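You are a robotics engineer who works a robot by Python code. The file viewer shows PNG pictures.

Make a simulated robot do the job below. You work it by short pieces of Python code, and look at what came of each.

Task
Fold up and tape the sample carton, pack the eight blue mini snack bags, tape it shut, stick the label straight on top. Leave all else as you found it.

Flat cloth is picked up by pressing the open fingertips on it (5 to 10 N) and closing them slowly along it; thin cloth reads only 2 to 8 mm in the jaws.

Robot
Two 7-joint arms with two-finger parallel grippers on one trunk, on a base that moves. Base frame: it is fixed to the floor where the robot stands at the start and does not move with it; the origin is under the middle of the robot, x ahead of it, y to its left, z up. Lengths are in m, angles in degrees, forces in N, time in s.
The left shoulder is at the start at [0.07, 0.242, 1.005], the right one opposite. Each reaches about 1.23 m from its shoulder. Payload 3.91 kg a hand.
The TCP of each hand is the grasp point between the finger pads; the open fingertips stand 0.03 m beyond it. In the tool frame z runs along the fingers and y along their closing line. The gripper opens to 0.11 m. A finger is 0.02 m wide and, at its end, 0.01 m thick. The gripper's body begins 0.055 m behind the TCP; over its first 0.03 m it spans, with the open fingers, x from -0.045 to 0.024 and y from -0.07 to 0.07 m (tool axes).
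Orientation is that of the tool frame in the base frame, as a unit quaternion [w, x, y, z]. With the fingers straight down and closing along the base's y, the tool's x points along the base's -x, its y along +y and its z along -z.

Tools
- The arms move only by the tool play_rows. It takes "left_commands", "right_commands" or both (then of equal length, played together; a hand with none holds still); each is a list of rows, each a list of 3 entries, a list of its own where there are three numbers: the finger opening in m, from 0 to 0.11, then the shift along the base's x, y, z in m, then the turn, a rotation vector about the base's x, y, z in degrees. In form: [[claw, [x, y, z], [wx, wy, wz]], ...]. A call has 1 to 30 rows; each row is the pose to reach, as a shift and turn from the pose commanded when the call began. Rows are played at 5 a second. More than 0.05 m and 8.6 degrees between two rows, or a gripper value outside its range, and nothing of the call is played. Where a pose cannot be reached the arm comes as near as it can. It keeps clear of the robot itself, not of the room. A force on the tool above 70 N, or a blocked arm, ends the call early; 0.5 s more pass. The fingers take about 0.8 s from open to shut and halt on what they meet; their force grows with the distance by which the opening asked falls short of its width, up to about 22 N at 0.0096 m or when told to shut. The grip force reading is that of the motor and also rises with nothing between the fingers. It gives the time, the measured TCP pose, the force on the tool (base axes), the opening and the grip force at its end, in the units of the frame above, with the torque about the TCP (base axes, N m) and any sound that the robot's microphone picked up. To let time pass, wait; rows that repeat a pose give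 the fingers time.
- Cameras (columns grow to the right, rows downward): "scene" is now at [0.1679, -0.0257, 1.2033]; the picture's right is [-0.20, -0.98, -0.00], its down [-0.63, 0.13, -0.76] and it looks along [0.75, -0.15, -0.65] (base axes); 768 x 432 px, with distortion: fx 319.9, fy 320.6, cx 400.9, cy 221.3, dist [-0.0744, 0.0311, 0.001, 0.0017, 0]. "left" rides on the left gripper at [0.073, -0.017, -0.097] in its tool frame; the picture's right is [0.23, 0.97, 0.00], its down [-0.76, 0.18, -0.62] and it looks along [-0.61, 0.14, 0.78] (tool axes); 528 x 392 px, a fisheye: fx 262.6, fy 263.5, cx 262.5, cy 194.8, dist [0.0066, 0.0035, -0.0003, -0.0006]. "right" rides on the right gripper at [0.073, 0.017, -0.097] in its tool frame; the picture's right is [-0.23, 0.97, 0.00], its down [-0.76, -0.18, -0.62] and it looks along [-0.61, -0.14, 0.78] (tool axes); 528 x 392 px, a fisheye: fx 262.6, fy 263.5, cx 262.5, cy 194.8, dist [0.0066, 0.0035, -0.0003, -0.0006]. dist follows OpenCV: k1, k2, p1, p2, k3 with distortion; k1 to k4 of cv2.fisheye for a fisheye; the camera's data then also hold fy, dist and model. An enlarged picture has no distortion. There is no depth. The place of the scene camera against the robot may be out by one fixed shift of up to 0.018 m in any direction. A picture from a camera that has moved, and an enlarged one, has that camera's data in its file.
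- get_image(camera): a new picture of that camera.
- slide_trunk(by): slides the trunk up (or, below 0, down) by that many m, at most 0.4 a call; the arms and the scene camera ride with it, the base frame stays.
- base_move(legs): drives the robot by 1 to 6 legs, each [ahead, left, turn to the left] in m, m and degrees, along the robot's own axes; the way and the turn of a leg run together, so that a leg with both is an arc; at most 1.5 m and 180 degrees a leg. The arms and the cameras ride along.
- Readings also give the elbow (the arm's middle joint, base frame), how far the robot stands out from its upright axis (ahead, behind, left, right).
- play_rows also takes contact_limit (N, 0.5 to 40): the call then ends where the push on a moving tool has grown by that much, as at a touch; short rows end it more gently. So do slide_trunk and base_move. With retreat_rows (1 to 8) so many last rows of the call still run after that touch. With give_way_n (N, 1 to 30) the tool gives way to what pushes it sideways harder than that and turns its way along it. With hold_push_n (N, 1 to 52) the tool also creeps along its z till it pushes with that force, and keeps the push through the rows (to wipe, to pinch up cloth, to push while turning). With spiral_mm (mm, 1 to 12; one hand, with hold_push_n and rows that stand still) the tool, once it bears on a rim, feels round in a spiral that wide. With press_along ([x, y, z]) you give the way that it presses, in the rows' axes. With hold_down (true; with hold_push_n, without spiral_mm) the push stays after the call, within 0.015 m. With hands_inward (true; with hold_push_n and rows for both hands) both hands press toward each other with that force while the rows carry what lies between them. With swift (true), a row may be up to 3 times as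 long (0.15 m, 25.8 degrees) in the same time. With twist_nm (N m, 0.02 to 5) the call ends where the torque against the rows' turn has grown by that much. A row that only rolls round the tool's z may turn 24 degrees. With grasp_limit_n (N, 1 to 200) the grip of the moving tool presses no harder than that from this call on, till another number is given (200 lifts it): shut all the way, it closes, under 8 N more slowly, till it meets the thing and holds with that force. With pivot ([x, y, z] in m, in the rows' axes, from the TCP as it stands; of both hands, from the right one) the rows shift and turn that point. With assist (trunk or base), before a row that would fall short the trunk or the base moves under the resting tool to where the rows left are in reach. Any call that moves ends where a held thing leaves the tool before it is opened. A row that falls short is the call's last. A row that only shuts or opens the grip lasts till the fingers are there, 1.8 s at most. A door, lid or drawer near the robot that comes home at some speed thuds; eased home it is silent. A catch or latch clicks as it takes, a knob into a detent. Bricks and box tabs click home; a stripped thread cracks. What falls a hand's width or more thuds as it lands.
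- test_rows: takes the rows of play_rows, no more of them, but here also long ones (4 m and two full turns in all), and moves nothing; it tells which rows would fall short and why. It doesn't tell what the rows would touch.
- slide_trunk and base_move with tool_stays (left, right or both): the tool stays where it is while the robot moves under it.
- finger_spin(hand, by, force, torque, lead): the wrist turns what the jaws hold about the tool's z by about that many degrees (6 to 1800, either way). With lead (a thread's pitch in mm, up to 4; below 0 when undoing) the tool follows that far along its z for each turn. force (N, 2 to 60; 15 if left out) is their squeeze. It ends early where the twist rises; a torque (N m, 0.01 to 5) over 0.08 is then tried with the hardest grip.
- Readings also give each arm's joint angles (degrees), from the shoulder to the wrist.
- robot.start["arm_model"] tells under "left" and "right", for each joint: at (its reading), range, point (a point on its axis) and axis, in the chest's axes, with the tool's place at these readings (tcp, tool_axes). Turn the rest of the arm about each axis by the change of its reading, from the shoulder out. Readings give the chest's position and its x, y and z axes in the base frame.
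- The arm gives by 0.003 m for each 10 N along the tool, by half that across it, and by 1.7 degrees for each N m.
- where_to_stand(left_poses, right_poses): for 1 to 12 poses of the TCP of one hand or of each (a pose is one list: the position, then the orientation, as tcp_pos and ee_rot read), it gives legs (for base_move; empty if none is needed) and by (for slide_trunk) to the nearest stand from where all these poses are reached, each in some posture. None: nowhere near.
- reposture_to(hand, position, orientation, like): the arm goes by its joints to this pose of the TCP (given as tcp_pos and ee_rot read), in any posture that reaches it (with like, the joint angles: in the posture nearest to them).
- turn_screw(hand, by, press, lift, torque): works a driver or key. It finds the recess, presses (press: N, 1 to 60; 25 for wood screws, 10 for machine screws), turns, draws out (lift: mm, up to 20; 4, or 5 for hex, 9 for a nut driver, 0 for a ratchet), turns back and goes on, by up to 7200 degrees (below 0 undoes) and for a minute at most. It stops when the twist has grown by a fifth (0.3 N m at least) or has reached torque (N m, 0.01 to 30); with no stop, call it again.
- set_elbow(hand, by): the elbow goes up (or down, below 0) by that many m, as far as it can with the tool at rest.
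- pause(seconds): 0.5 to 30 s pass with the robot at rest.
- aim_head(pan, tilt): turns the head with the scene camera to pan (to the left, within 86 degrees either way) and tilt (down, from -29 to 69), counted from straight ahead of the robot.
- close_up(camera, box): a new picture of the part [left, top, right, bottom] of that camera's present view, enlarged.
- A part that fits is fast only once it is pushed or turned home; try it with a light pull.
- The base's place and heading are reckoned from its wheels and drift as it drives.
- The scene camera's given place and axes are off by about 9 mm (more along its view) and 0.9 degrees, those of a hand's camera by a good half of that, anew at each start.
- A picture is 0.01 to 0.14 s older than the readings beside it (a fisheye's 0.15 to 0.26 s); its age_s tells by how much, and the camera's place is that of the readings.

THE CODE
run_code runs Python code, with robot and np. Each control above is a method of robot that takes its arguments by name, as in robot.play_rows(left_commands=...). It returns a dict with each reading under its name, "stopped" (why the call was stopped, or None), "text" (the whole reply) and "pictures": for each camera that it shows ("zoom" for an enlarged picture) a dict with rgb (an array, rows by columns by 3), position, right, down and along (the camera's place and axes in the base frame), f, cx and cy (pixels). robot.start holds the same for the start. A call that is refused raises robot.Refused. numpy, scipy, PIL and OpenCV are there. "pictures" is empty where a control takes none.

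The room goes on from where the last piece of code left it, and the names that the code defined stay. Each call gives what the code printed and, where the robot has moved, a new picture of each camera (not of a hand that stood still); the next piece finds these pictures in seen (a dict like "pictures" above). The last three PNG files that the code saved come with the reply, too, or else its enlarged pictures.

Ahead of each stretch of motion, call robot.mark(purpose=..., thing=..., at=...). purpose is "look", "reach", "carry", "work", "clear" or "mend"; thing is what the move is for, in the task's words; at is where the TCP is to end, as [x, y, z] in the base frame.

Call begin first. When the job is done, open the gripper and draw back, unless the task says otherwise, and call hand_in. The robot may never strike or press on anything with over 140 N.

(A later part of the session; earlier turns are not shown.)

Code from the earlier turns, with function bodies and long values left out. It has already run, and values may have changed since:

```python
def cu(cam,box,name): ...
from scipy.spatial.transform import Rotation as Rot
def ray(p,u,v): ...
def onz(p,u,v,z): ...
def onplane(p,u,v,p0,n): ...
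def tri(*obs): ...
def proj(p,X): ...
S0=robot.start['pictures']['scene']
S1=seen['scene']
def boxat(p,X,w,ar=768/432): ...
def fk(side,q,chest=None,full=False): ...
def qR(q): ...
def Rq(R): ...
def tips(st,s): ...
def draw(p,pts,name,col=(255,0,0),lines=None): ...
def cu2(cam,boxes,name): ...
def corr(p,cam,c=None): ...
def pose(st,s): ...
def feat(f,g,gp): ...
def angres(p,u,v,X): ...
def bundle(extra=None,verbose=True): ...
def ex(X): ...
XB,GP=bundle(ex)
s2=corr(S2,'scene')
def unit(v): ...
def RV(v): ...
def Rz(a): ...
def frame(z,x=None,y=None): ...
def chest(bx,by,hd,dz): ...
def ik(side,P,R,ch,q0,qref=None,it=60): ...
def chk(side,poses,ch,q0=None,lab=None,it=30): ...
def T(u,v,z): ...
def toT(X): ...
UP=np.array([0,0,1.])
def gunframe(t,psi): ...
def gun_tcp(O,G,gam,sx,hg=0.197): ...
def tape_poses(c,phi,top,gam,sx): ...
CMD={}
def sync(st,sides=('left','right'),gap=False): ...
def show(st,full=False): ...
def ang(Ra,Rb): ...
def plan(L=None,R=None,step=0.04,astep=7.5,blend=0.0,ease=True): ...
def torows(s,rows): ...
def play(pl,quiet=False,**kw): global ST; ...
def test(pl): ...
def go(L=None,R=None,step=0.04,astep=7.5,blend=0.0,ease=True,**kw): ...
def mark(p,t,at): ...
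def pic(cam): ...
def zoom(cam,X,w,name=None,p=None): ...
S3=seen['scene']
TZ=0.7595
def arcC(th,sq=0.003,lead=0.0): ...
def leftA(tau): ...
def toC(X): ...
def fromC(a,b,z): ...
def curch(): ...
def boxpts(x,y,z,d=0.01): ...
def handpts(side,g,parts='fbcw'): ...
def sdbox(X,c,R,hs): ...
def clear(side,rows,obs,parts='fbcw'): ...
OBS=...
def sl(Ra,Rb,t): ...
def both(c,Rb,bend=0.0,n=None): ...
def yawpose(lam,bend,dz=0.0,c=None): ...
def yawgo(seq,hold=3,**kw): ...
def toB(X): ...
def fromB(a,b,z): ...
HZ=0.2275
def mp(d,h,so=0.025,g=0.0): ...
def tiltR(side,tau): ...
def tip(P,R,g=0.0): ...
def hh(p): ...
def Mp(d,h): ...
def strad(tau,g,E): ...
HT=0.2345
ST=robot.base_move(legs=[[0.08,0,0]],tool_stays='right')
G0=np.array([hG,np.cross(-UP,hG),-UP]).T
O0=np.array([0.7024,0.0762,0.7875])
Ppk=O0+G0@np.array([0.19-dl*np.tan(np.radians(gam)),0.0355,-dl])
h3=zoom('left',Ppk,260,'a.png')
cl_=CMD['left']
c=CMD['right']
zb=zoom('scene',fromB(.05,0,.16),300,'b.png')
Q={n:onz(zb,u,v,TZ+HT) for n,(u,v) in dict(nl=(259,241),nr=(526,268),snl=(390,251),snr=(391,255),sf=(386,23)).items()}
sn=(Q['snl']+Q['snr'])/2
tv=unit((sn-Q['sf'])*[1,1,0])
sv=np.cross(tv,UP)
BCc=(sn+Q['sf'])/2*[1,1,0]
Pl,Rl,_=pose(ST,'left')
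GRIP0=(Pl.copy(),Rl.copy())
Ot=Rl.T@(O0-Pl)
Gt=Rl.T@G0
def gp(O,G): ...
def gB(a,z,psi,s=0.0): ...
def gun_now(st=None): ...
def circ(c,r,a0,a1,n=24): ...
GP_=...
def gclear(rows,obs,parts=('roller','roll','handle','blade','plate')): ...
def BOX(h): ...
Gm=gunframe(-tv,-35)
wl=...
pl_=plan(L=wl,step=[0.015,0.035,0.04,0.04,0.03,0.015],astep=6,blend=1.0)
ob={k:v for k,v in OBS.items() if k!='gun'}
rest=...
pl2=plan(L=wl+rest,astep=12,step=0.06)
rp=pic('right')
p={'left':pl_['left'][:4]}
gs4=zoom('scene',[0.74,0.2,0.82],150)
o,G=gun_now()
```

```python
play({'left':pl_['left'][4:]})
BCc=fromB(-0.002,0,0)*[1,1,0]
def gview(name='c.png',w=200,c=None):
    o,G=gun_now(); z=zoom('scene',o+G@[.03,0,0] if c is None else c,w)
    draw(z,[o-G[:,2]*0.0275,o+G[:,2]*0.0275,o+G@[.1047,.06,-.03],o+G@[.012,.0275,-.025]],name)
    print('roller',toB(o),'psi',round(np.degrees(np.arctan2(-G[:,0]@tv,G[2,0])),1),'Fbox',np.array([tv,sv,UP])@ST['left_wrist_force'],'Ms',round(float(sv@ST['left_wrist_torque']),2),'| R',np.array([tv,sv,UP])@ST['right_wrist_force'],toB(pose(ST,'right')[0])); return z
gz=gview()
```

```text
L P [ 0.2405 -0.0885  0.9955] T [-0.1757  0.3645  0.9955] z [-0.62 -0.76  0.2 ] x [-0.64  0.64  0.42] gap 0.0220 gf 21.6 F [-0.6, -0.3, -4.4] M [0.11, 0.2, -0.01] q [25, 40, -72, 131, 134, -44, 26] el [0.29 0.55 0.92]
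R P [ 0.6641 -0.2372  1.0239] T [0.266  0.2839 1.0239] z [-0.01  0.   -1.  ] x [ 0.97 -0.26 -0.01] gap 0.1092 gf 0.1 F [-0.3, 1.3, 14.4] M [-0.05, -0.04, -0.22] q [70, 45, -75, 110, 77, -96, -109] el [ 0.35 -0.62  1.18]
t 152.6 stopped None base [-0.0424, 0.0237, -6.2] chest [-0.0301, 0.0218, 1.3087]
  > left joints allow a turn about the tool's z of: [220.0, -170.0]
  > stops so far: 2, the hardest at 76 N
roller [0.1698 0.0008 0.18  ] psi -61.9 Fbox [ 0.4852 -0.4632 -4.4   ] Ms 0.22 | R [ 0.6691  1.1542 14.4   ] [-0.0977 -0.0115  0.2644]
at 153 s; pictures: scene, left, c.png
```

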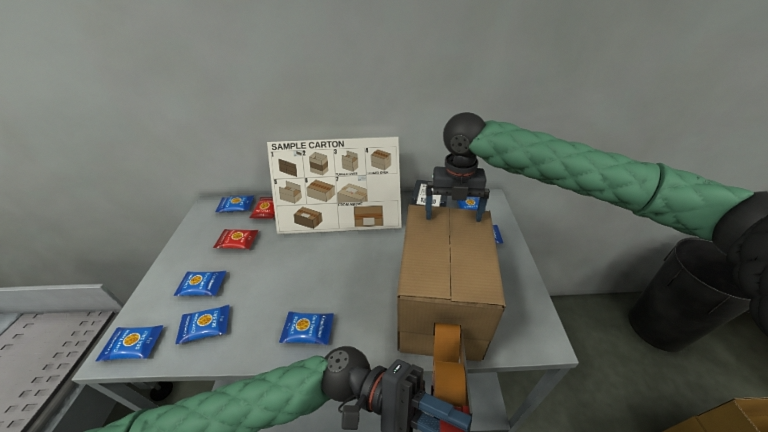

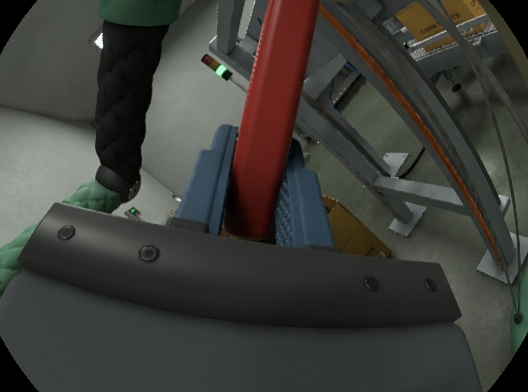

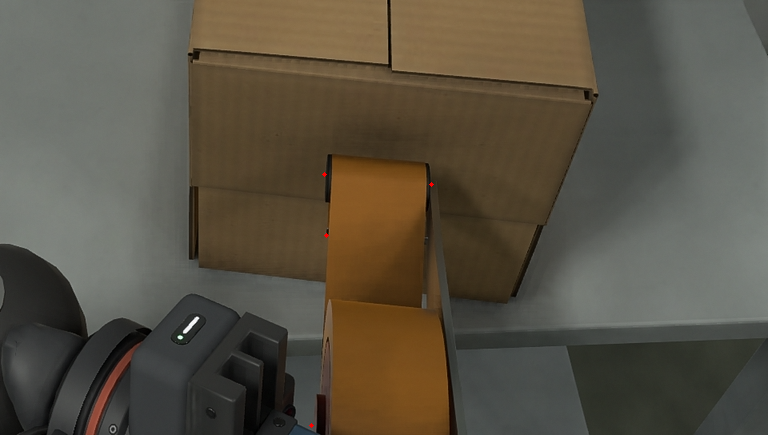

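```python
sync(ST,('left',))
mark('work','tape on the carton bottom',gB(0.153,HT-0.058,-62)[0])
go(L=[gB(0.146,HT-0.058,-62)],step=0.002,ease=False,contact_limit=5)
gz=gview()
```

```text
** call ended off its aim or stopped
L P [ 0.2534 -0.0949  0.9943] T [-0.1619  0.3602  0.9943] z [-0.62 -0.76  0.2 ] x [-0.64  0.64  0.43] gap 0.0220 gf 21.8 F [0.0, -0.3, -4.8] M [0.09, 0.28, -0.03] q [26, 39, -71, 130, 135, -45, 26] el [0.3  0.55 0.92]
R P [ 0.6635 -0.2366  1.0274] T [0.2653 0.2844 1.0274] z [-0.01  0.   -1.  ] x [ 0.97 -0.26 -0.01] gap 0.1098 gf 0.0 F [-0.8, 0.4, 8.2] M [-0.02, 0.04, 0.01] q [70, 45, -74, 110, 77, -96, -109] el [ 0.35 -0.63  1.18]
t 155.1 stopped stopped in row 10 (left hand): the force on the tool changed by as much as was asked; the commanded pose now lies on the row's line, as far along as the tool got base [-0.0424, 0.0237, -6.2] chest [-0.0297, 0.0209, 1.3088]
  > left joints allow a turn about the tool's z of: [220.0, -170.0]
  > heard: rip
  > stops so far: 2, the hardest at 76 N
  > stopped in row 10 (left hand): the force on the tool changed by as much as was asked; the commanded pose now lies on the row's line, as far along as the tool got
roller [ 0.1559 -0.0014  0.178 ] psi -61.6 Fbox [-0.0882 -0.2867 -4.8   ] Ms 0.29 | R [0.8823 0.147  8.2   ] [-0.0969 -0.0111  0.2679]
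at 155 s; pictures: scene, right, left, c.png
```

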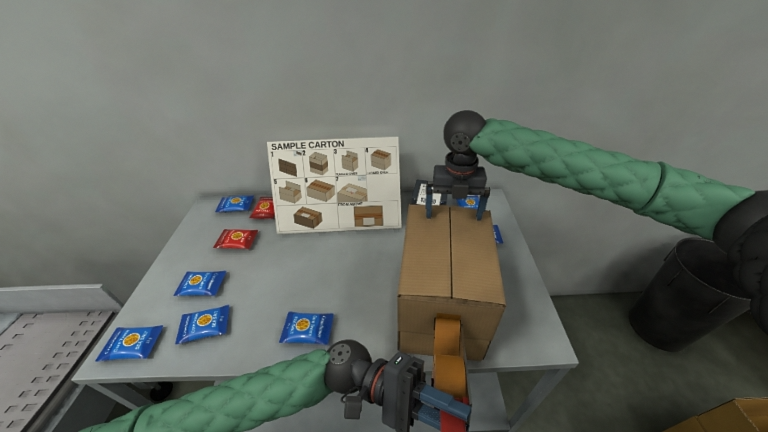

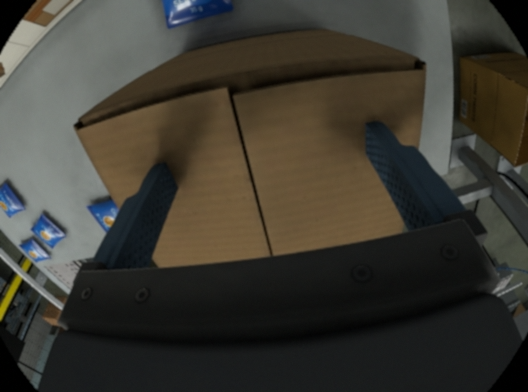

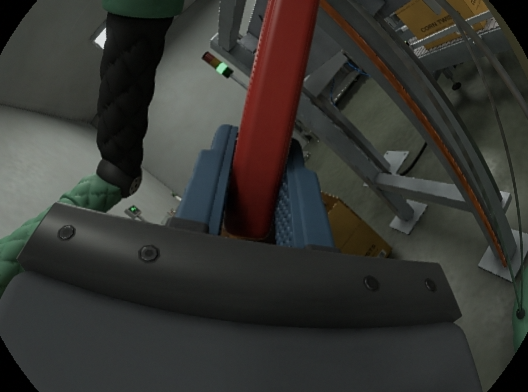

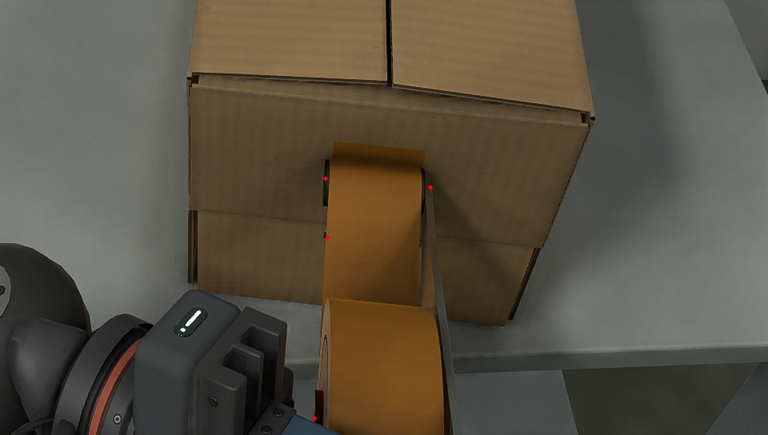

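```python
sync(ST,('right',)); c=CMD['right']
mark('work','long flaps of the carton',c[0]-UP*0.004)
play({'right':[[c[0],c[1],0.11]]*4},hold_push_n=18,hold_down=True)
gz=gview(w=128)
for u,v in[(0,0)]: pass
print([np.round(proj(gz,fromB(0.143,0,z))).tolist() for z in(0.15,0.16,0.17,0.18,0.19,0.2,0.21,0.22,0.23)])
```

```text
L P [ 0.253  -0.095   0.9939] T [-0.1623  0.36    0.9939] z [-0.62 -0.76  0.2 ] x [-0.64  0.64  0.43] gap 0.0220 gf 22.1 F [-0.4, 0.2, -4.6] M [0.12, 0.21, 0.02] q [26, 39, -71, 130, 135, -45, 26] el [0.3  0.55 0.92]
R P [ 0.6658 -0.2363  1.0238] T [0.2675 0.2851 1.0238] z [-0.01  0.   -1.  ] x [ 0.97 -0.26 -0.01] gap 0.1092 gf 0.0 F [0.0, 1.9, 15.5] M [-0.01, -0.06, 0.2] q [70, 45, -74, 110, 77, -96, -109] el [ 0.35 -0.62  1.18]
t 156.1 stopped None base [-0.0424, 0.0237, -6.2] chest [-0.0314, 0.0202, 1.3074]
  > right joints allow a turn about the tool's z of: [290.0, -60.0]
  > stops so far: 2, the hardest at 76 N
roller [ 0.156  -0.0019  0.1784] psi -61.9 Fbox [ 0.4411  0.0735 -4.6   ] Ms 0.24 | R [ 0.5589  1.8159 15.5   ] [-0.099  -0.0101  0.2643]
[[364.0, 171.0], [366.0, 156.0], [369.0, 141.0], [372.0, 125.0], [375.0, 110.0], [378.0, 93.0], [381.0, 77.0], [384.0, 60.0], [388.0, 43.0]]
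at 156 s; pictures: scene, right, c.png
```

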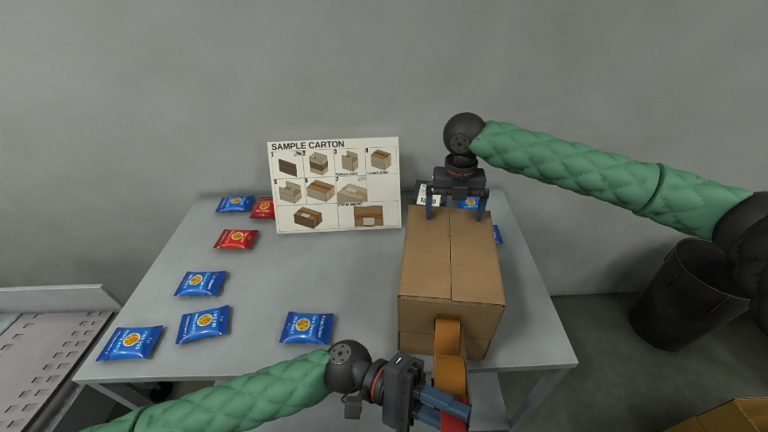

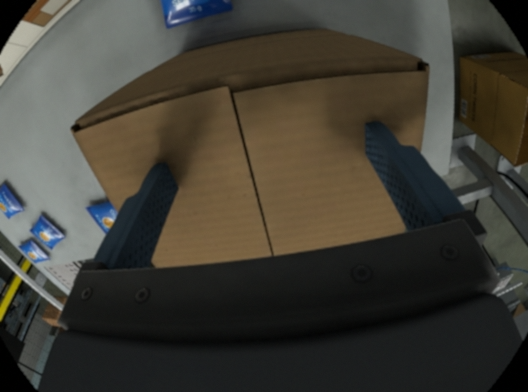

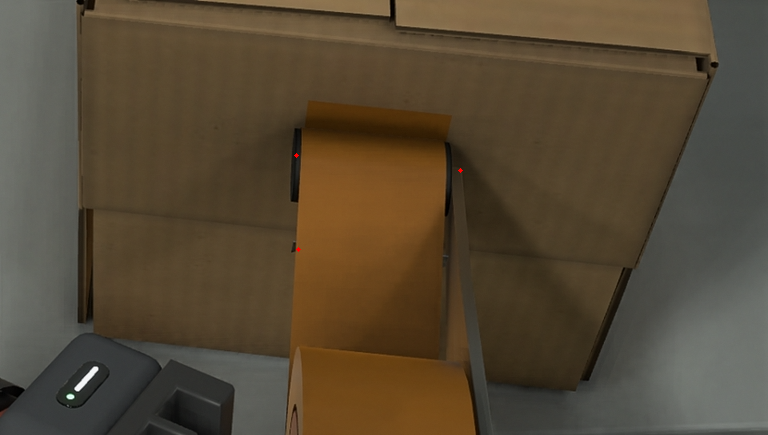

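```python
sync(ST,('left',)); o,G=gun_now(); ob_=toB(o)
c=CMD['left']
rows=[[c[0]-tv*0.001,c[1],0.0]]*2+plan(L=[(c[0]-tv*0.001+UP*0.03+sv*0.001,)],step=0.004,ease=False)['left']
mark('work','tape on the carton bottom',rows[-1][0])
play({'left':rows},hold_push_n=5,press_along=[float(x) for x in -tv])
gz=gview(w=128)
```

```text
L P [ 0.2549 -0.0942  1.023 ] T [-0.1606  0.3611  1.023 ] z [-0.62 -0.76  0.2 ] x [-0.63  0.64  0.44] gap 0.0220 gf 22.6 F [-6.3, 2.5, -4.4] M [0.23, 0.64, -0.08] q [27, 39, -70, 132, 135, -43, 30] el [0.31 0.54 0.92]
R P [ 0.6648 -0.237   1.0231] T [0.2666 0.2842 1.0231] z [-0. -0. -1.] x [ 0.97 -0.26  0.  ] gap 0.1092 gf 0.1 F [2.4, -0.4, 19.2] M [-0.09, 0.01, 0.07] q [70, 45, -74, 110, 77, -96, -109] el [ 0.35 -0.62  1.18]
t 158.6 stopped None base [-0.0424, 0.0237, -6.2] chest [-0.0318, 0.0196, 1.3088]
  > left joints allow a turn about the tool's z of: [220.0, -170.0]
  > heard: rip
  > stops so far: 2, the hardest at 76 N
roller [ 0.1552 -0.0009  0.2052] psi -61.2 Fbox [ 6.7567  0.5363 -4.4   ] Ms 0.68 | R [-2.4115  0.3237 19.2   ] [-0.0983 -0.0111  0.2636]
at 159 s; pictures: scene, left, c.png
```

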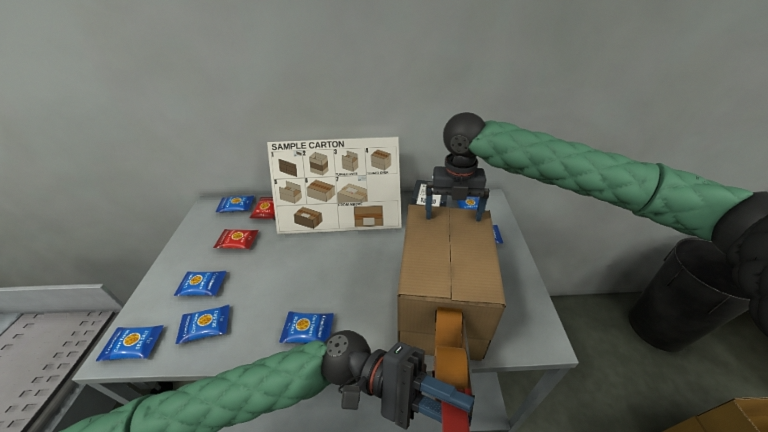

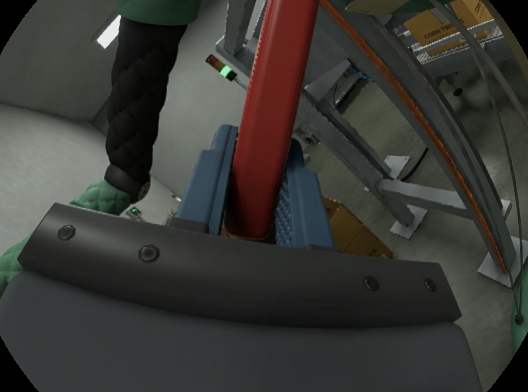

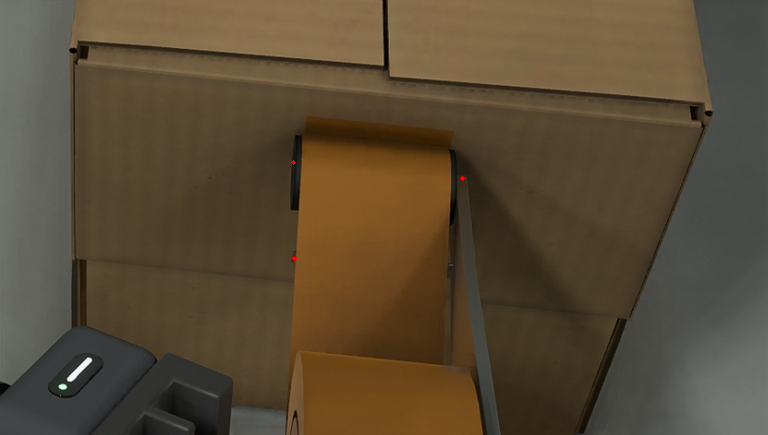

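```python
path=[(0.1552,0.216,-58),(0.1552,0.227,-52),(0.1525,0.2355,-42),(0.1455,0.243,-28),(0.137,0.2465,-14),(0.125,0.2465,-6)]
pl_=plan(L=[gB(a,z,p) for a,z,p in path],step=0.004,astep=4,ease=False)
mark('work','tape on the carton bottom',pl_['left'][-1][0])
play(pl_,hold_push_n=4,press_along=[float(x) for x in unit(-tv-UP)])
gz=gview(w=200)
```

```text
L P [ 0.4007 -0.1401  1.1915] T [-0.0094  0.3386  1.1915] z [-0.32 -0.85  0.42] x [0.01 0.44 0.9 ] gap 0.0214 gf 21.8 F [0.4, 0.0, -5.5] M [-0.01, -0.1, 0.0] q [40, 34, -63, 131, 161, -22, 75] el [0.39 0.5  0.96]
R P [ 0.6635 -0.2348  1.0243] T [0.265  0.2862 1.0243] z [-0. -0. -1.] x [ 0.97 -0.26 -0.  ] gap 0.1092 gf 0.2 F [-2.7, 0.2, 20.4] M [-0.03, 0.05, -0.02] q [70, 45, -74, 110, 77, -96, -109] el [ 0.34 -0.62  1.18]
t 172.2 stopped None base [-0.0424, 0.0237, -6.2] chest [-0.031, 0.021, 1.308]
  > left joints allow a turn about the tool's z of: [290.0, -100.0]
  > heard: rip
  > stops so far: 2, the hardest at 76 N
roller [ 0.1227 -0.0016  0.2522] psi -7.5 Fbox [-0.3823  0.1177 -5.5   ] Ms -0.1 | R [ 2.6394 -0.6031 20.4   ] [-0.0964 -0.0094  0.2648]
at 172 s; pictures: scene, left, c.png
```

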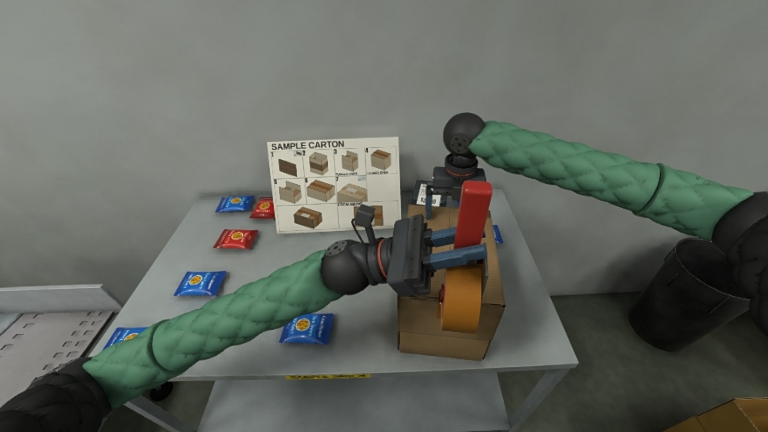

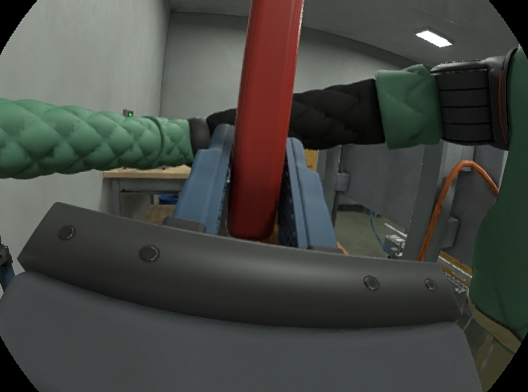

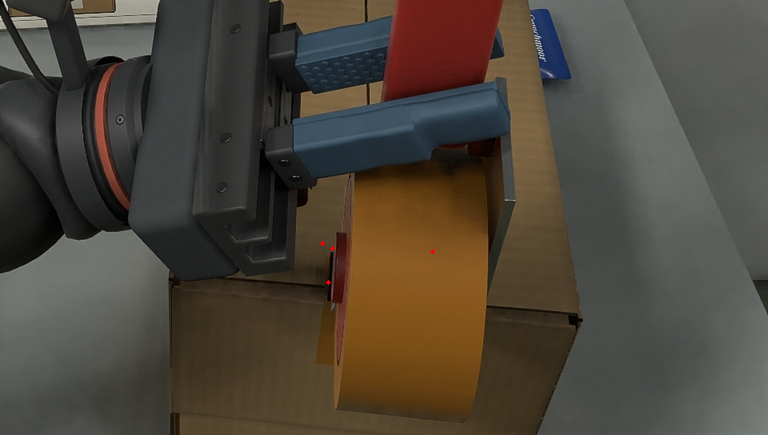

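```python
print(ST['text'])
lp=pic('left'); o,G=gun_now()
hz=zoom('left',o+G@[.21,.0355,0],300)
ln=[(o+G@[.161,b,-.0155],o+G@[.291,b,-.0155]) for b in(.0245,.0465)]
draw(hz,[],'a.png',lines=ln)
gz=zoom('scene',o+G@[.12,.03,0],220)
ln2=[(o+G@[.161,b,a],o+G@[.291,b,a]) for b in(.0245,.0465) for a in(-.0155,.0155)]+[(o+G@[.291,.0465,-.0155],o+G@[.291,.0465,.0155]),(o+G@[.291,.0245,-.0155],o+G@[.291,.0245,.0155])]
draw(gz,[o+G@p_ for p_ in circ((.1047,.06),.0545,-.026,.024)[::4]],'b.png',lines=ln2)
rz=zoom('right',fromB(0.1,0,HT),300,'c.png')
```

```text
t: 172.2
left_tcp_pos: [0.4007, -0.1401, 1.1915]
left_ee_rot: [0.655, 0.274, -0.463, 0.531]
left_wrist_force: [0.4, 0.0, -5.5]
left_wrist_torque: [-0.01, -0.1, 0.0]
left_finger_gap: 0.0214
left_gripper_force: 21.8
left_joint angles: [39.8, 34.3, -62.9, 131.3, 160.7, -22.3, 74.7]
left_elbow: [0.3946, 0.4961, 0.9633]
right_tcp_pos: [0.6635, -0.2348, 1.0243]
right_ee_rot: [0.001, 0.991, -0.131, -0.001]
right_wrist_force: [-2.7, 0.2, 20.4]
right_still pressing with: 18
right_wrist_torque: [-0.03, 0.05, -0.02]
right_finger_gap: 0.1092
right_gripper_force: 0.2
right_joint angles: [70.0, 45.1, -74.5, 109.7, 76.9, -95.5, -109.2]
right_elbow: [0.3448, -0.6232, 1.1764]
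left joints allow a turn about the tool's z of: [290.0, -100.0]
trunk travel left (down, up): [-0.754, 0.186]
robot x, y, heading: [-0.0424, 0.0237, -6.2]
stands out: [0.826, 0.27, 0.612, 0.689]
chest position: [-0.031, 0.021, 1.308]
chest axes: [[0.9938, -0.1109, -0.0069], [0.1109, 0.9938, 0.0005], [0.0068, -0.0012, 1.0]]
head pan, tilt: [-5.0, 42.1]
heard: rip
stops so far: 2, the hardest at 76 N
at 172 s; pictures: a.png, b.png, c.png
```

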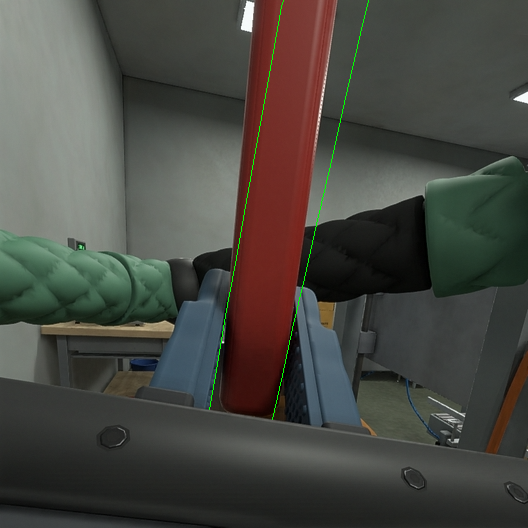

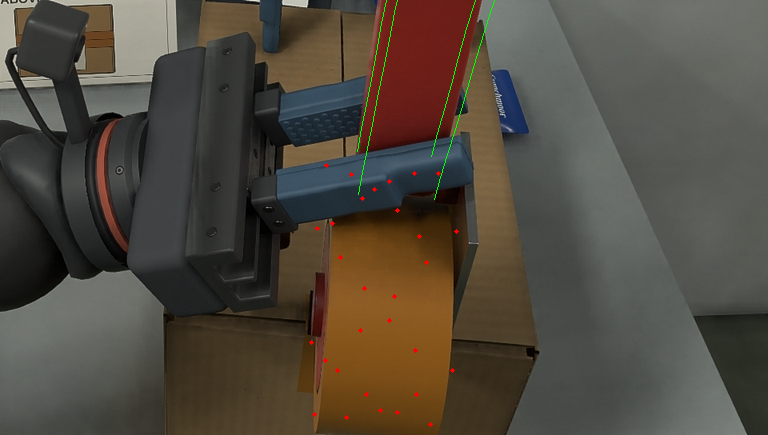

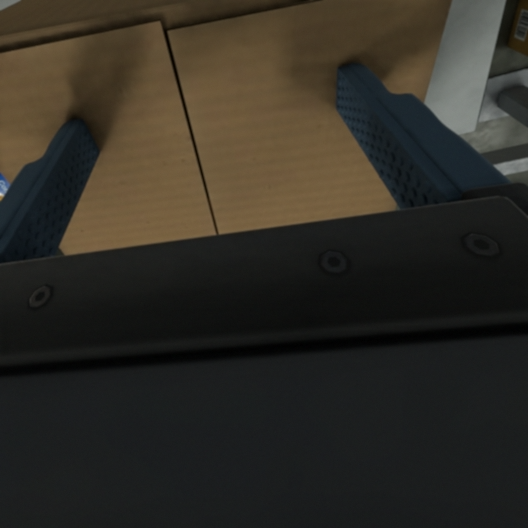

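```python
def redmask(p):
    im=p['rgb'].astype(float); return (im[...,0]>1.9*im[...,1])&(im[...,0]>1.9*im[...,2])&(im[...,0]>25)
def edges(p,rows,c0=150,c1=420):
    m=redmask(p); out=[]
    for v in rows:
        u=np.where(m[v,c0:c1])[0]+c0
        if len(u)>10: out.append((v,u.min()-0.5,u.max()+0.5))
    return out
def handle_line(p,P,R,rows):
    G=R@Gt0; O=P+R@Ot0; out=[]
    for v,a,b in edges(p,rows):
        A=G.T@(onplane(p,a,v,O+G@[0,0,-.012],G[:,2])-O); B=G.T@(onplane(p,b,v,O+G@[0,0,-.012],G[:,2])-O); out.append([A[0],A[1],B[0],B[1]])
    return np.array(out)
Ot0,Gt0=Ot.copy(),Gt.copy()
a0=handle_line(h3,*GRIP0,range(10,350,40)); P_,R_,_=pose(ST,'left'); a1=handle_line(hz,P_,R_,range(10,400,40))
print(a0); print(a1)
for a in(a0,a1):
    print([np.round([np.degrees(k[0]),np.polyval(k,0.19)],4) for k in(np.polyfit(a[:,0],a[:,1],1),np.polyfit(a[:,2],a[:,3],1))])
gz=zoom('scene',o+G@[.09,.05,0],200)
draw(gz,[o+G@[.1047,.06,-.03]]+[o+G@p_ for p_ in circ((.1047,.06),.0545,-.026,.024,48)[::5]]+[o+G@p_ for p_ in circ((.1047,.06),.0545,-.026,.024,48)[4::5]],'b.png')
```

```text
[[0.2476 0.0239 0.2528 0.0452]
 [0.2395 0.024  0.2445 0.0452]
 [0.2311 0.024  0.2359 0.0452]
 [0.2223 0.0241 0.2269 0.045 ]
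 [0.2131 0.0239 0.2176 0.045 ]
 [0.2036 0.0239 0.2079 0.0447]
 [0.1937 0.0237 0.1979 0.045 ]
 [0.1833 0.024  0.1873 0.045 ]
 [0.1726 0.0243 0.1763 0.045 ]]
[[0.2747 0.0189 0.2799 0.0381]
 [0.2656 0.0188 0.2708 0.0387]
 [0.2562 0.0195 0.2613 0.0397]
 [0.2464 0.0205 0.2514 0.0407]
 [0.236  0.0213 0.2408 0.0418]
 [0.2251 0.0225 0.2298 0.0432]
 [0.2135 0.0234 0.2181 0.0444]
 [0.2012 0.0243 0.2055 0.045 ]
 [0.1885 0.0267 0.1923 0.0467]
 [0.1746 0.0278 0.1781 0.0468]]
[array([-0.1073,  0.024 ]), array([0.1901, 0.0449])]
[array([-5.3428,  0.0259]), array([-5.3373,  0.0465])]
at 172 s; pictures: b.png
```

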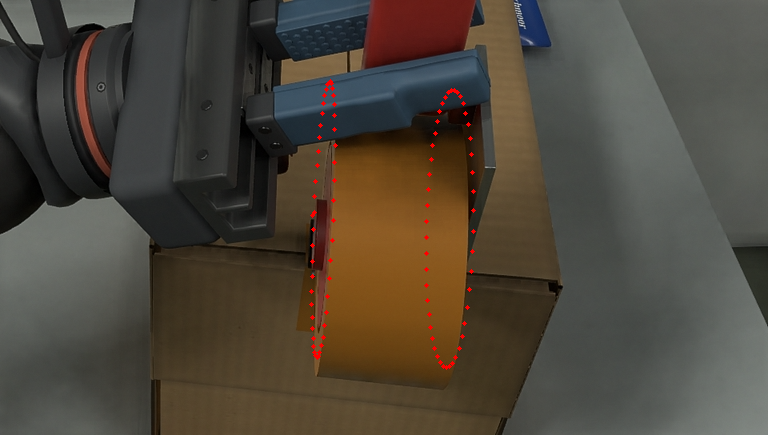

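```python
def set_cock(deg,off):
    global Ot,Gt
    Rg=Rot.from_rotvec(np.radians([0,0,deg])).as_matrix()   # in gun axes h,b,a
    piv=np.array([0.19,0.0355,0]); Gt=Gt0@Rg; Ot=Ot0+Gt0@(piv+[0,off,0]-Rg@piv)
set_cock(-5.35,0.0018)
o,G=gun_now(); print(toB(o),np.degrees(np.arctan2(-G[:,0]@tv,G[2,0])))
sync(ST,('left',))
ob_=toB(o)
mark('work','tape on the carton bottom',gB(0.139,0.2465,-8)[0])
go(L=[gB(0.140,ob_[2],-8)],step=0.004,astep=3,quiet=True)
c=CMD['left']
play({'left':[[c[0],c[1],0.0]]*5},hold_push_n=4,press_along=[0,0,-1])
gz=gview(w=200)
```

```text
[ 0.1419 -0.0017  0.2472] -2.156870625975608
L P [ 0.3851 -0.1344  1.1823] T [-0.0257  0.3418  1.1823] z [-0.36 -0.84  0.4 ] x [-0.08  0.46  0.89] gap 0.0219 gf 22.0 F [-0.6, -0.2, -3.6] M [0.04, -0.15, 0.04] q [34, 33, -58, 132, 148, -27, 81] el [0.37 0.49 0.93]
R P [ 0.6633 -0.2353  1.0243] T [0.2649 0.2857 1.0243] z [-0. -0. -1.] x [ 0.97 -0.26 -0.  ] gap 0.1092 gf 0.0 F [-1.0, 1.1, 17.1] M [-0.08, 0.0, -0.04] q [70, 45, -74, 110, 77, -96, -109] el [ 0.35 -0.63  1.18]
t 175.0 stopped None base [-0.0424, 0.0237, -6.2] chest [-0.0303, 0.0203, 1.3096]
  > left joints allow a turn about the tool's z of: [290.0, -100.0]
  > stops so far: 2, the hardest at 76 N
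roller [0.1403 0.0008 0.2429] psi -7.9 Fbox [ 0.5146 -0.3676 -3.6   ] Ms -0.13 | R [ 1.2793  0.7572 17.1   ] [-0.0963 -0.0099  0.2648]
at 175 s; pictures: scene, left, c.png
```

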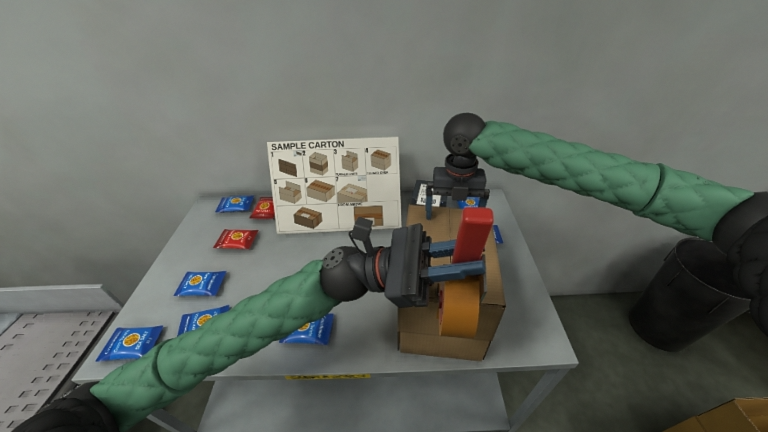

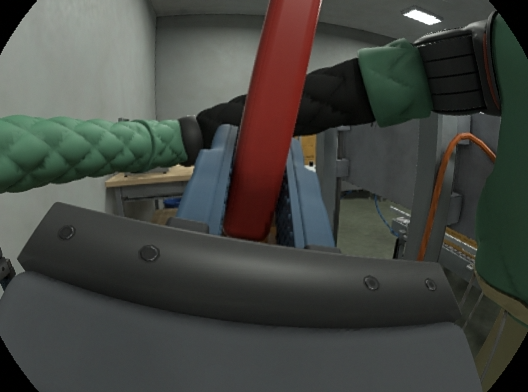

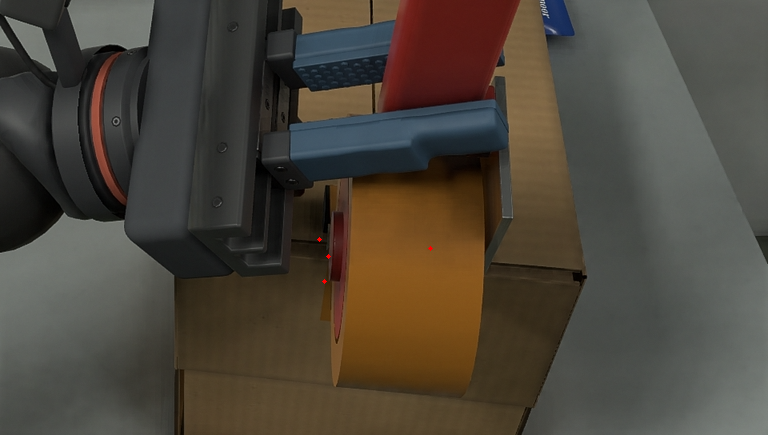

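```python
def seat(verbose=True):
    P_,R_,_=pose(ST,'left'); G=R_@Gt0; o=P_+R_@Ot0
    z=corr(robot.close_up(camera='left',box=[130,0,400,270])['pictures']['zoom'],'left')
    a=handle_line(z,P_,R_,range(10,400,20)); a=a[(a[:,0]>0.18)&(abs(a[:,3]-a[:,1]-0.021)<0.003)]
    k=np.polyfit((a[:,0]+a[:,2])/2,(a[:,1]+a[:,3])/2,1); d=np.degrees(k[0]); off=np.polyval(k,0.19)-0.0345
    set_cock(d,off)
    if verbose: print('cock %.2f off %.4f n %d'%(d,off,len(a)))
seat(); gz=gview(w=200)
```

```text
cock 0.05 off 0.0014 n 19
roller [0.123  0.0008 0.2495] psi -13.3 Fbox [ 0.5146 -0.3676 -3.6   ] Ms -0.13 | R [ 1.2793  0.7572 17.1   ] [-0.0963 -0.0099  0.2648]
at 175 s; pictures: c.png
```

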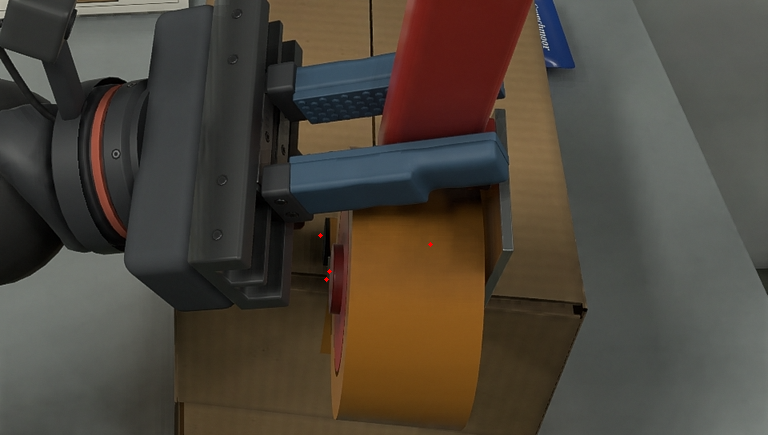

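```python
sync(ST,('left',)); c=CMD['left']; o,G=gun_now(); ob_=toB(o)
rows=[[c[0]-UP*0.002+tv*0.002,c[1],0.0]]+[[c[0]-UP*0.004+tv*0.004,c[1],0.0]]*4
mark('work','tape on the carton bottom',c[0]-tv*0.08)
play({'left':rows},hold_push_n=7,press_along=[0,0,-1],quiet=True); seat(); gz=gview('a.png')
print([l for l in ST['text'].split('\n') if l.startswith(('heard','t:'))])
```

```text
cock 0.18 off 0.0034 n 20
roller [0.1243 0.0005 0.2483] psi -14.4 Fbox [-0.4338 -0.3896  3.6   ] Ms -0.75 | R [ 1.8307  0.169  17.4   ] [-0.0963 -0.0099  0.2648]
['t: 176.2']
at 176 s; pictures: scene, left, a.png
```

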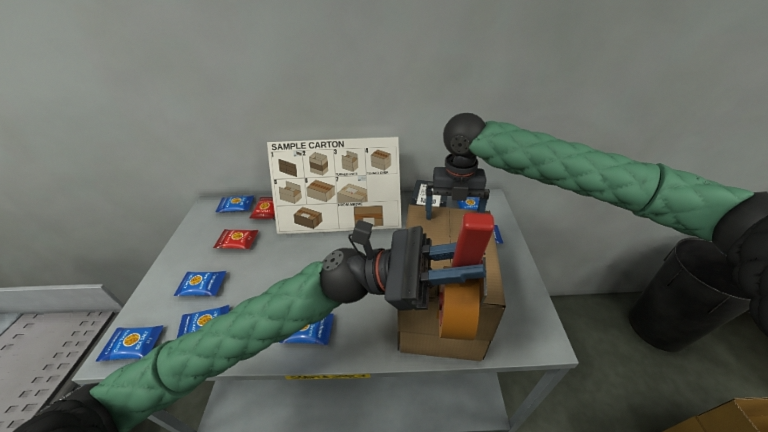

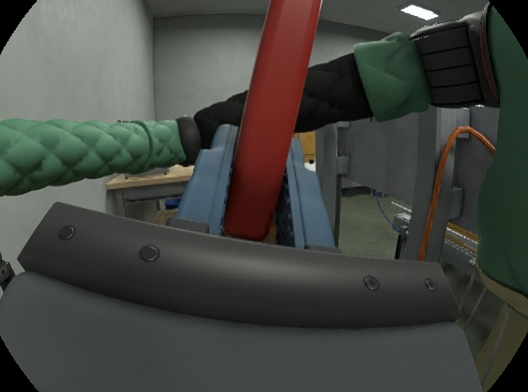

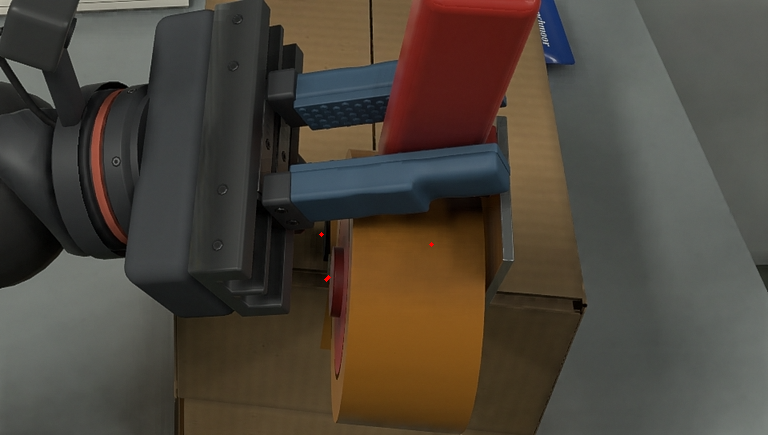

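```python
c=CMD['left']
pl_=plan(L=[(c[0]-tv*0.124-sv*0.0005,)],step=0.008); test(pl_)
mark('work','tape on the carton bottom',pl_['left'][-1][0])
play(pl_,hold_push_n=7,press_along=[0,0,-1]); seat(); gz=gview('a.png',w=240,c=fromB(0.06,0,HT))
```

```text
17 rows; every row is in reach
L P [ 0.4976 -0.17    1.1819] T [0.091  0.3242 1.1819] z [-0.36 -0.84  0.4 ] x [-0.08  0.46  0.88] gap 0.0219 gf 22.1 F [-0.9, -0.3, 1.4] M [-0.06, -0.43, 0.01] q [39, 27, -54, 118, 150, -36, 82] el [0.41 0.43 0.94]
R P [ 0.6644 -0.2363  1.0232] T [0.2661 0.2848 1.0232] z [-0. -0. -1.] x [ 0.97 -0.26 -0.  ] gap 0.1092 gf 0.0 F [-0.2, 1.0, 16.8] M [-0.09, 0.01, 0.04] q [70, 45, -74, 110, 77, -96, -109] el [ 0.35 -0.62  1.18]
t 180.0 stopped None base [-0.0424, 0.0237, -6.2] chest [-0.0299, 0.0199, 1.3095]
  > left joints allow a turn about the tool's z of: [260.0, -100.0]
  > heard: rip, rip, rip
  > stops so far: 2, the hardest at 76 N
cock 0.07 off 0.0006 n 17
roller [0.0031 0.     0.2498] psi -13.6 Fbox [ 0.7719 -0.5515  1.4   ] Ms -0.43 | R [ 0.4853  0.8969 16.8   ] [-0.0977 -0.0105  0.2637]
at 180 s; pictures: scene, left, a.png
```

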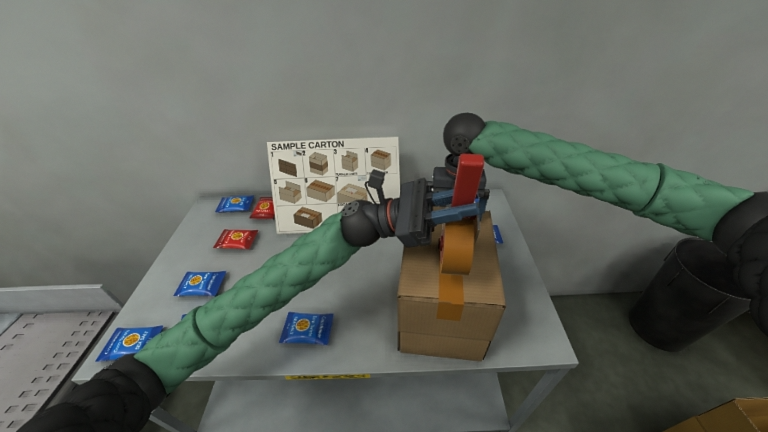

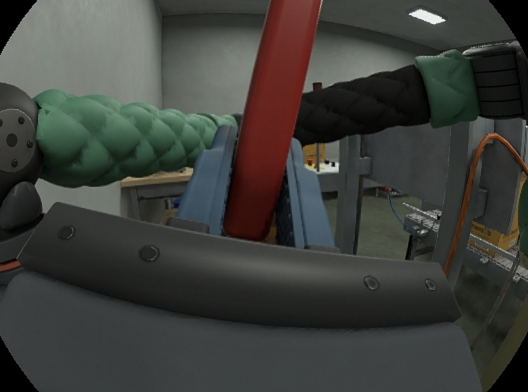

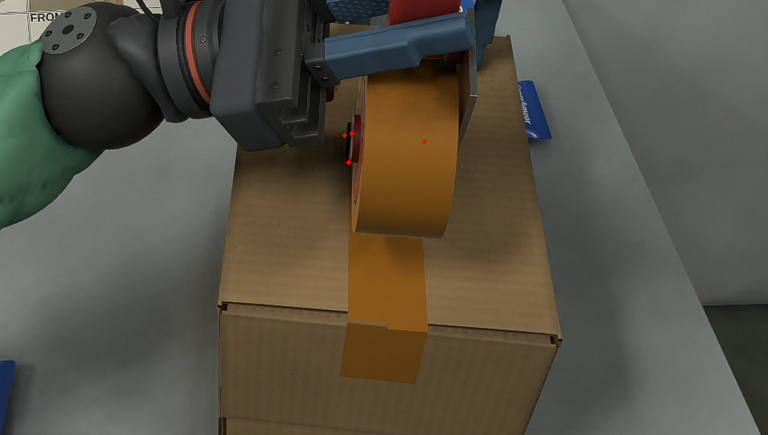

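```python
Pr,Rr,gr=pose(ST,'right'); Er=Pr+Rr@np.array([0,gr/2+0.01,0.03]); print(toB(Er))
def rlean(tau,g,E,R0=None):
    R=RV(-tv*tau)@(Rr if R0 is None else R0); return (E-R@np.array([0,g/2+0.01,0.03]),R,g)
print(rlean(38,0,Er)[1][:,2]@sv)
```

```text
[-0.0999 -0.0752  0.2338]
0.6138420780315189
at 180 s; pictures: none, as the robot has not moved
```

```python
sync(ST,('right',))
wr=[rlean(5,0.109,Er),rlean(14,0.085,Er),rlean(24,0.045,Er),rlean(33,0.012,Er),rlean(38,0.0,Er)]
pl_=plan(R=wr,step=0.012,astep=4); test(pl_)
mark('work','sample carton',wr[-1][0])
play(pl_)
P_,R_,g_=pose(ST,'right'); print(toB(P_+R_@[0,g_/2+.01,.03]))
c=CMD['right']; play({'right':[[c[0],c[1],0.0]]*4},hold_push_n=17,press_along=[0,0,-1],hold_down=True)
P_,R_,g_=pose(ST,'right'); print(toB(P_+R_@[0,g_/2+.01,.03]))
gz=gview('a.png',w=260,c=fromB(0.0,0,HT))
```

```text
11 rows; every row is in reach
L P [ 0.4974 -0.1702  1.1819] T [0.0908 0.324  1.1819] z [-0.36 -0.84  0.41] x [-0.08  0.46  0.88] gap 0.0219 gf 22.5 F [-0.2, -1.2, 1.2] M [-0.13, -0.36, -0.07] q [38, 27, -54, 118, 150, -36, 82] el [0.4  0.44 0.94]
R P [ 0.6435 -0.3091  1.0217] T [0.2569 0.2097 1.0217] z [ 0.18  0.59 -0.78] x [ 0.96 -0.27  0.02] gap 0.0003 gf 17.4 F [1.2, 1.3, 14.1] M [0.17, -0.03, 0.06] q [54, 61, -60, 112, 96, -63, -130] el [ 0.19 -0.71  1.15]
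t 182.5 stopped None base [-0.0424, 0.0237, -6.2] chest [-0.0318, 0.0187, 1.3069]
  > right joints allow a turn about the tool's z of: [300.0, -40.0]
  > heard: rip
  > stops so far: 2, the hardest at 76 N
[-0.0993 -0.0756  0.2324]
L P [ 0.4974 -0.1705  1.1819] T [0.0909 0.3237 1.1819] z [-0.36 -0.84  0.41] x [-0.08  0.46  0.88] gap 0.0219 gf 22.1 F [-0.4, -0.5, 1.8] M [-0.14, -0.36, -0.07] q [38, 27, -54, 118, 150, -36, 82] el [0.41 0.43 0.93]
R P [ 0.6432 -0.3096  1.0213] T [0.2566 0.2091 1.0213] z [ 0.18  0.6  -0.78] x [ 0.96 -0.26  0.02] gap 0.0003 gf 17.3 F [-0.2, 2.0, 17.2] M [0.25, -0.05, 0.03] q [53, 61, -60, 112, 96, -62, -131] el [ 0.19 -0.71  1.15]
t 183.5 stopped None base [-0.0424, 0.0237, -6.2] chest [-0.0322, 0.019, 1.3069]
  > right joints allow a turn about the tool's z of: [300.0, -40.0]
  > stops so far: 2, the hardest at 76 N
[-0.0992 -0.0761  0.232 ]
roller [ 0.0028 -0.0015  0.25  ] psi -13.7 Fbox [ 0.2352 -0.5955  1.8   ] Ms -0.39 | R [ 0.7795  1.8527 17.2   ] [-0.099  -0.0868  0.2618]
at 184 s; pictures: scene, right, a.png
```

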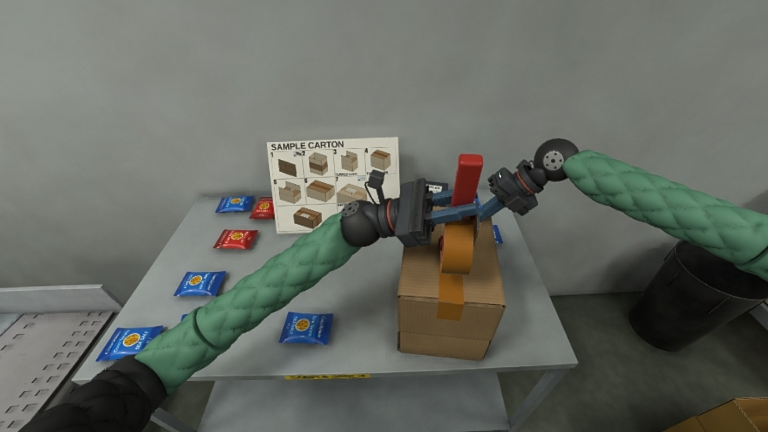

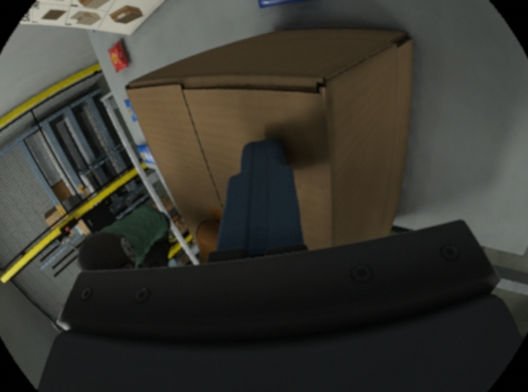

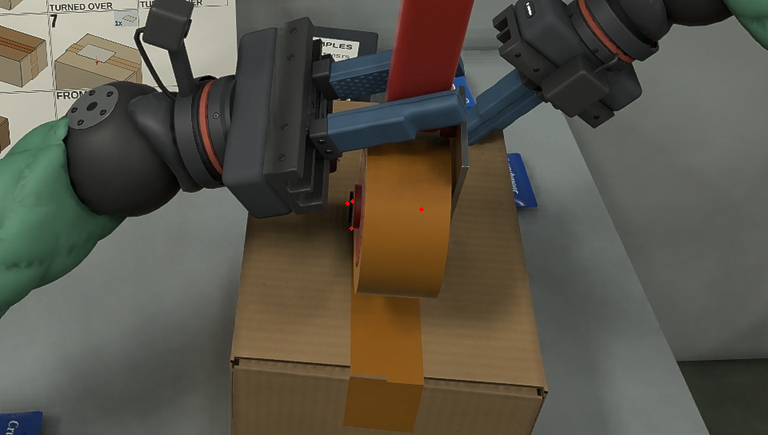

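```python
rp=pic('right'); print('far corners',toB(onz(rp,128,88,TZ+HT)),toB(onz(rp,182,85,TZ+HT)),toB(onz(rp,185,90,TZ+HT)),toB(onz(rp,319,93,TZ+HT)),'wall',toB(onz(rp,316,81,TZ+HZ)))
c=CMD['left']; o,G=gun_now(); ob_=toB(o)
pl_=plan(L=[(c[0]-tv*(ob_[0]+0.133)+sv*0.001,)],step=0.009)
ZR=0.2495
corner=[(-0.136,ZR,10),(-0.140,ZR-0.0005,30),(-0.149,ZR-0.004,50),(-0.156,ZR-0.013,68),(-0.158,0.226,80)]
pa_=plan(L=[(c[0]-tv*(ob_[0]+0.133),)]+[gB(*x) for x in corner]+[gB(-0.155,0.172,80),gB(-0.155,0.172,40)],astep=7)
test(pa_); ob={k:OBS[k] for k in('table','card','disp')}; gclear(pa_['left'],ob); clear('left',pa_['left'],ob)
hh(dict(left=pa_['left'],right=[CMD['right']]*len(pa_['left'])))
from scipy.spatial import cKDTree
rh=cKDTree(CMD['right'][0]+handpts('right',0)@CMD['right'][1].T); pts=np.vstack(list(GP_.values()))@Gt.T+Ot
print('gun-right',min(rh.query(P+pts@R.T)[0].min() for P,R,g in pa_['left']))
```

```text
far corners [-0.1418  0.087   0.2345] [-0.1403 -0.0071  0.2345] [-0.1367 -0.0088  0.2345] [-0.1377 -0.1039  0.2345] wall [-0.1405 -0.0991  0.2275]
25 rows; every row is in reach
gun {'table': (0.1526, 21), 'card': (0.1099, 15), 'disp': (0.1419, 18)}
left {'table': (0.1574, 18), 'card': (-0.0297, 16), 'disp': (0.0926, 18)}
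hand-hand 0.079 3
gun-right 0.03306219697993559
at 184 s; pictures: scene
```

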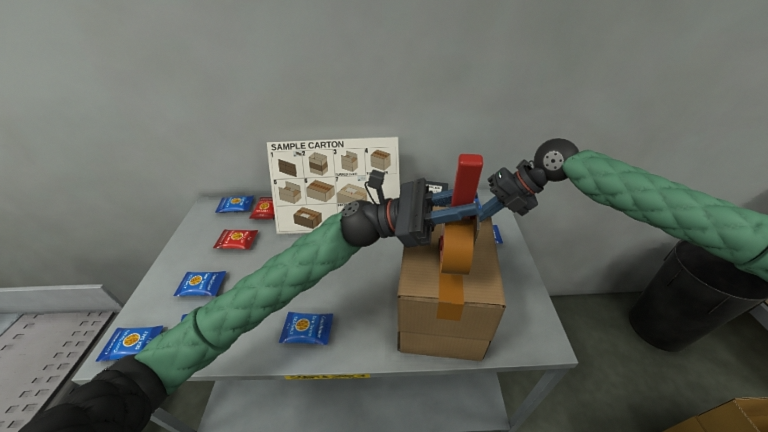

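```python
sc=pic('scene'); cz=zoom('scene',[0.95,-0.12,0.9],200,'a.png')
ctr=tri((corr(S0,'scene'),391,52),(sc,398.5,137),(corr(S3,'scene'),395,95),(s2,319,-1000) if 0 else (corr(S1,'scene'),673,56)); print(ctr,toT(ctr[0]))
cbr=XB['card']; print(toT(cbr))
```

```text
(array([ 1.0388, -0.1715,  1.0252]), [0.0008, 0.0029, 0.0007, 0.0033]) [0.6258 0.4074 1.0252]
[0.4801 0.4056 0.7642]
at 184 s; pictures: a.png
```

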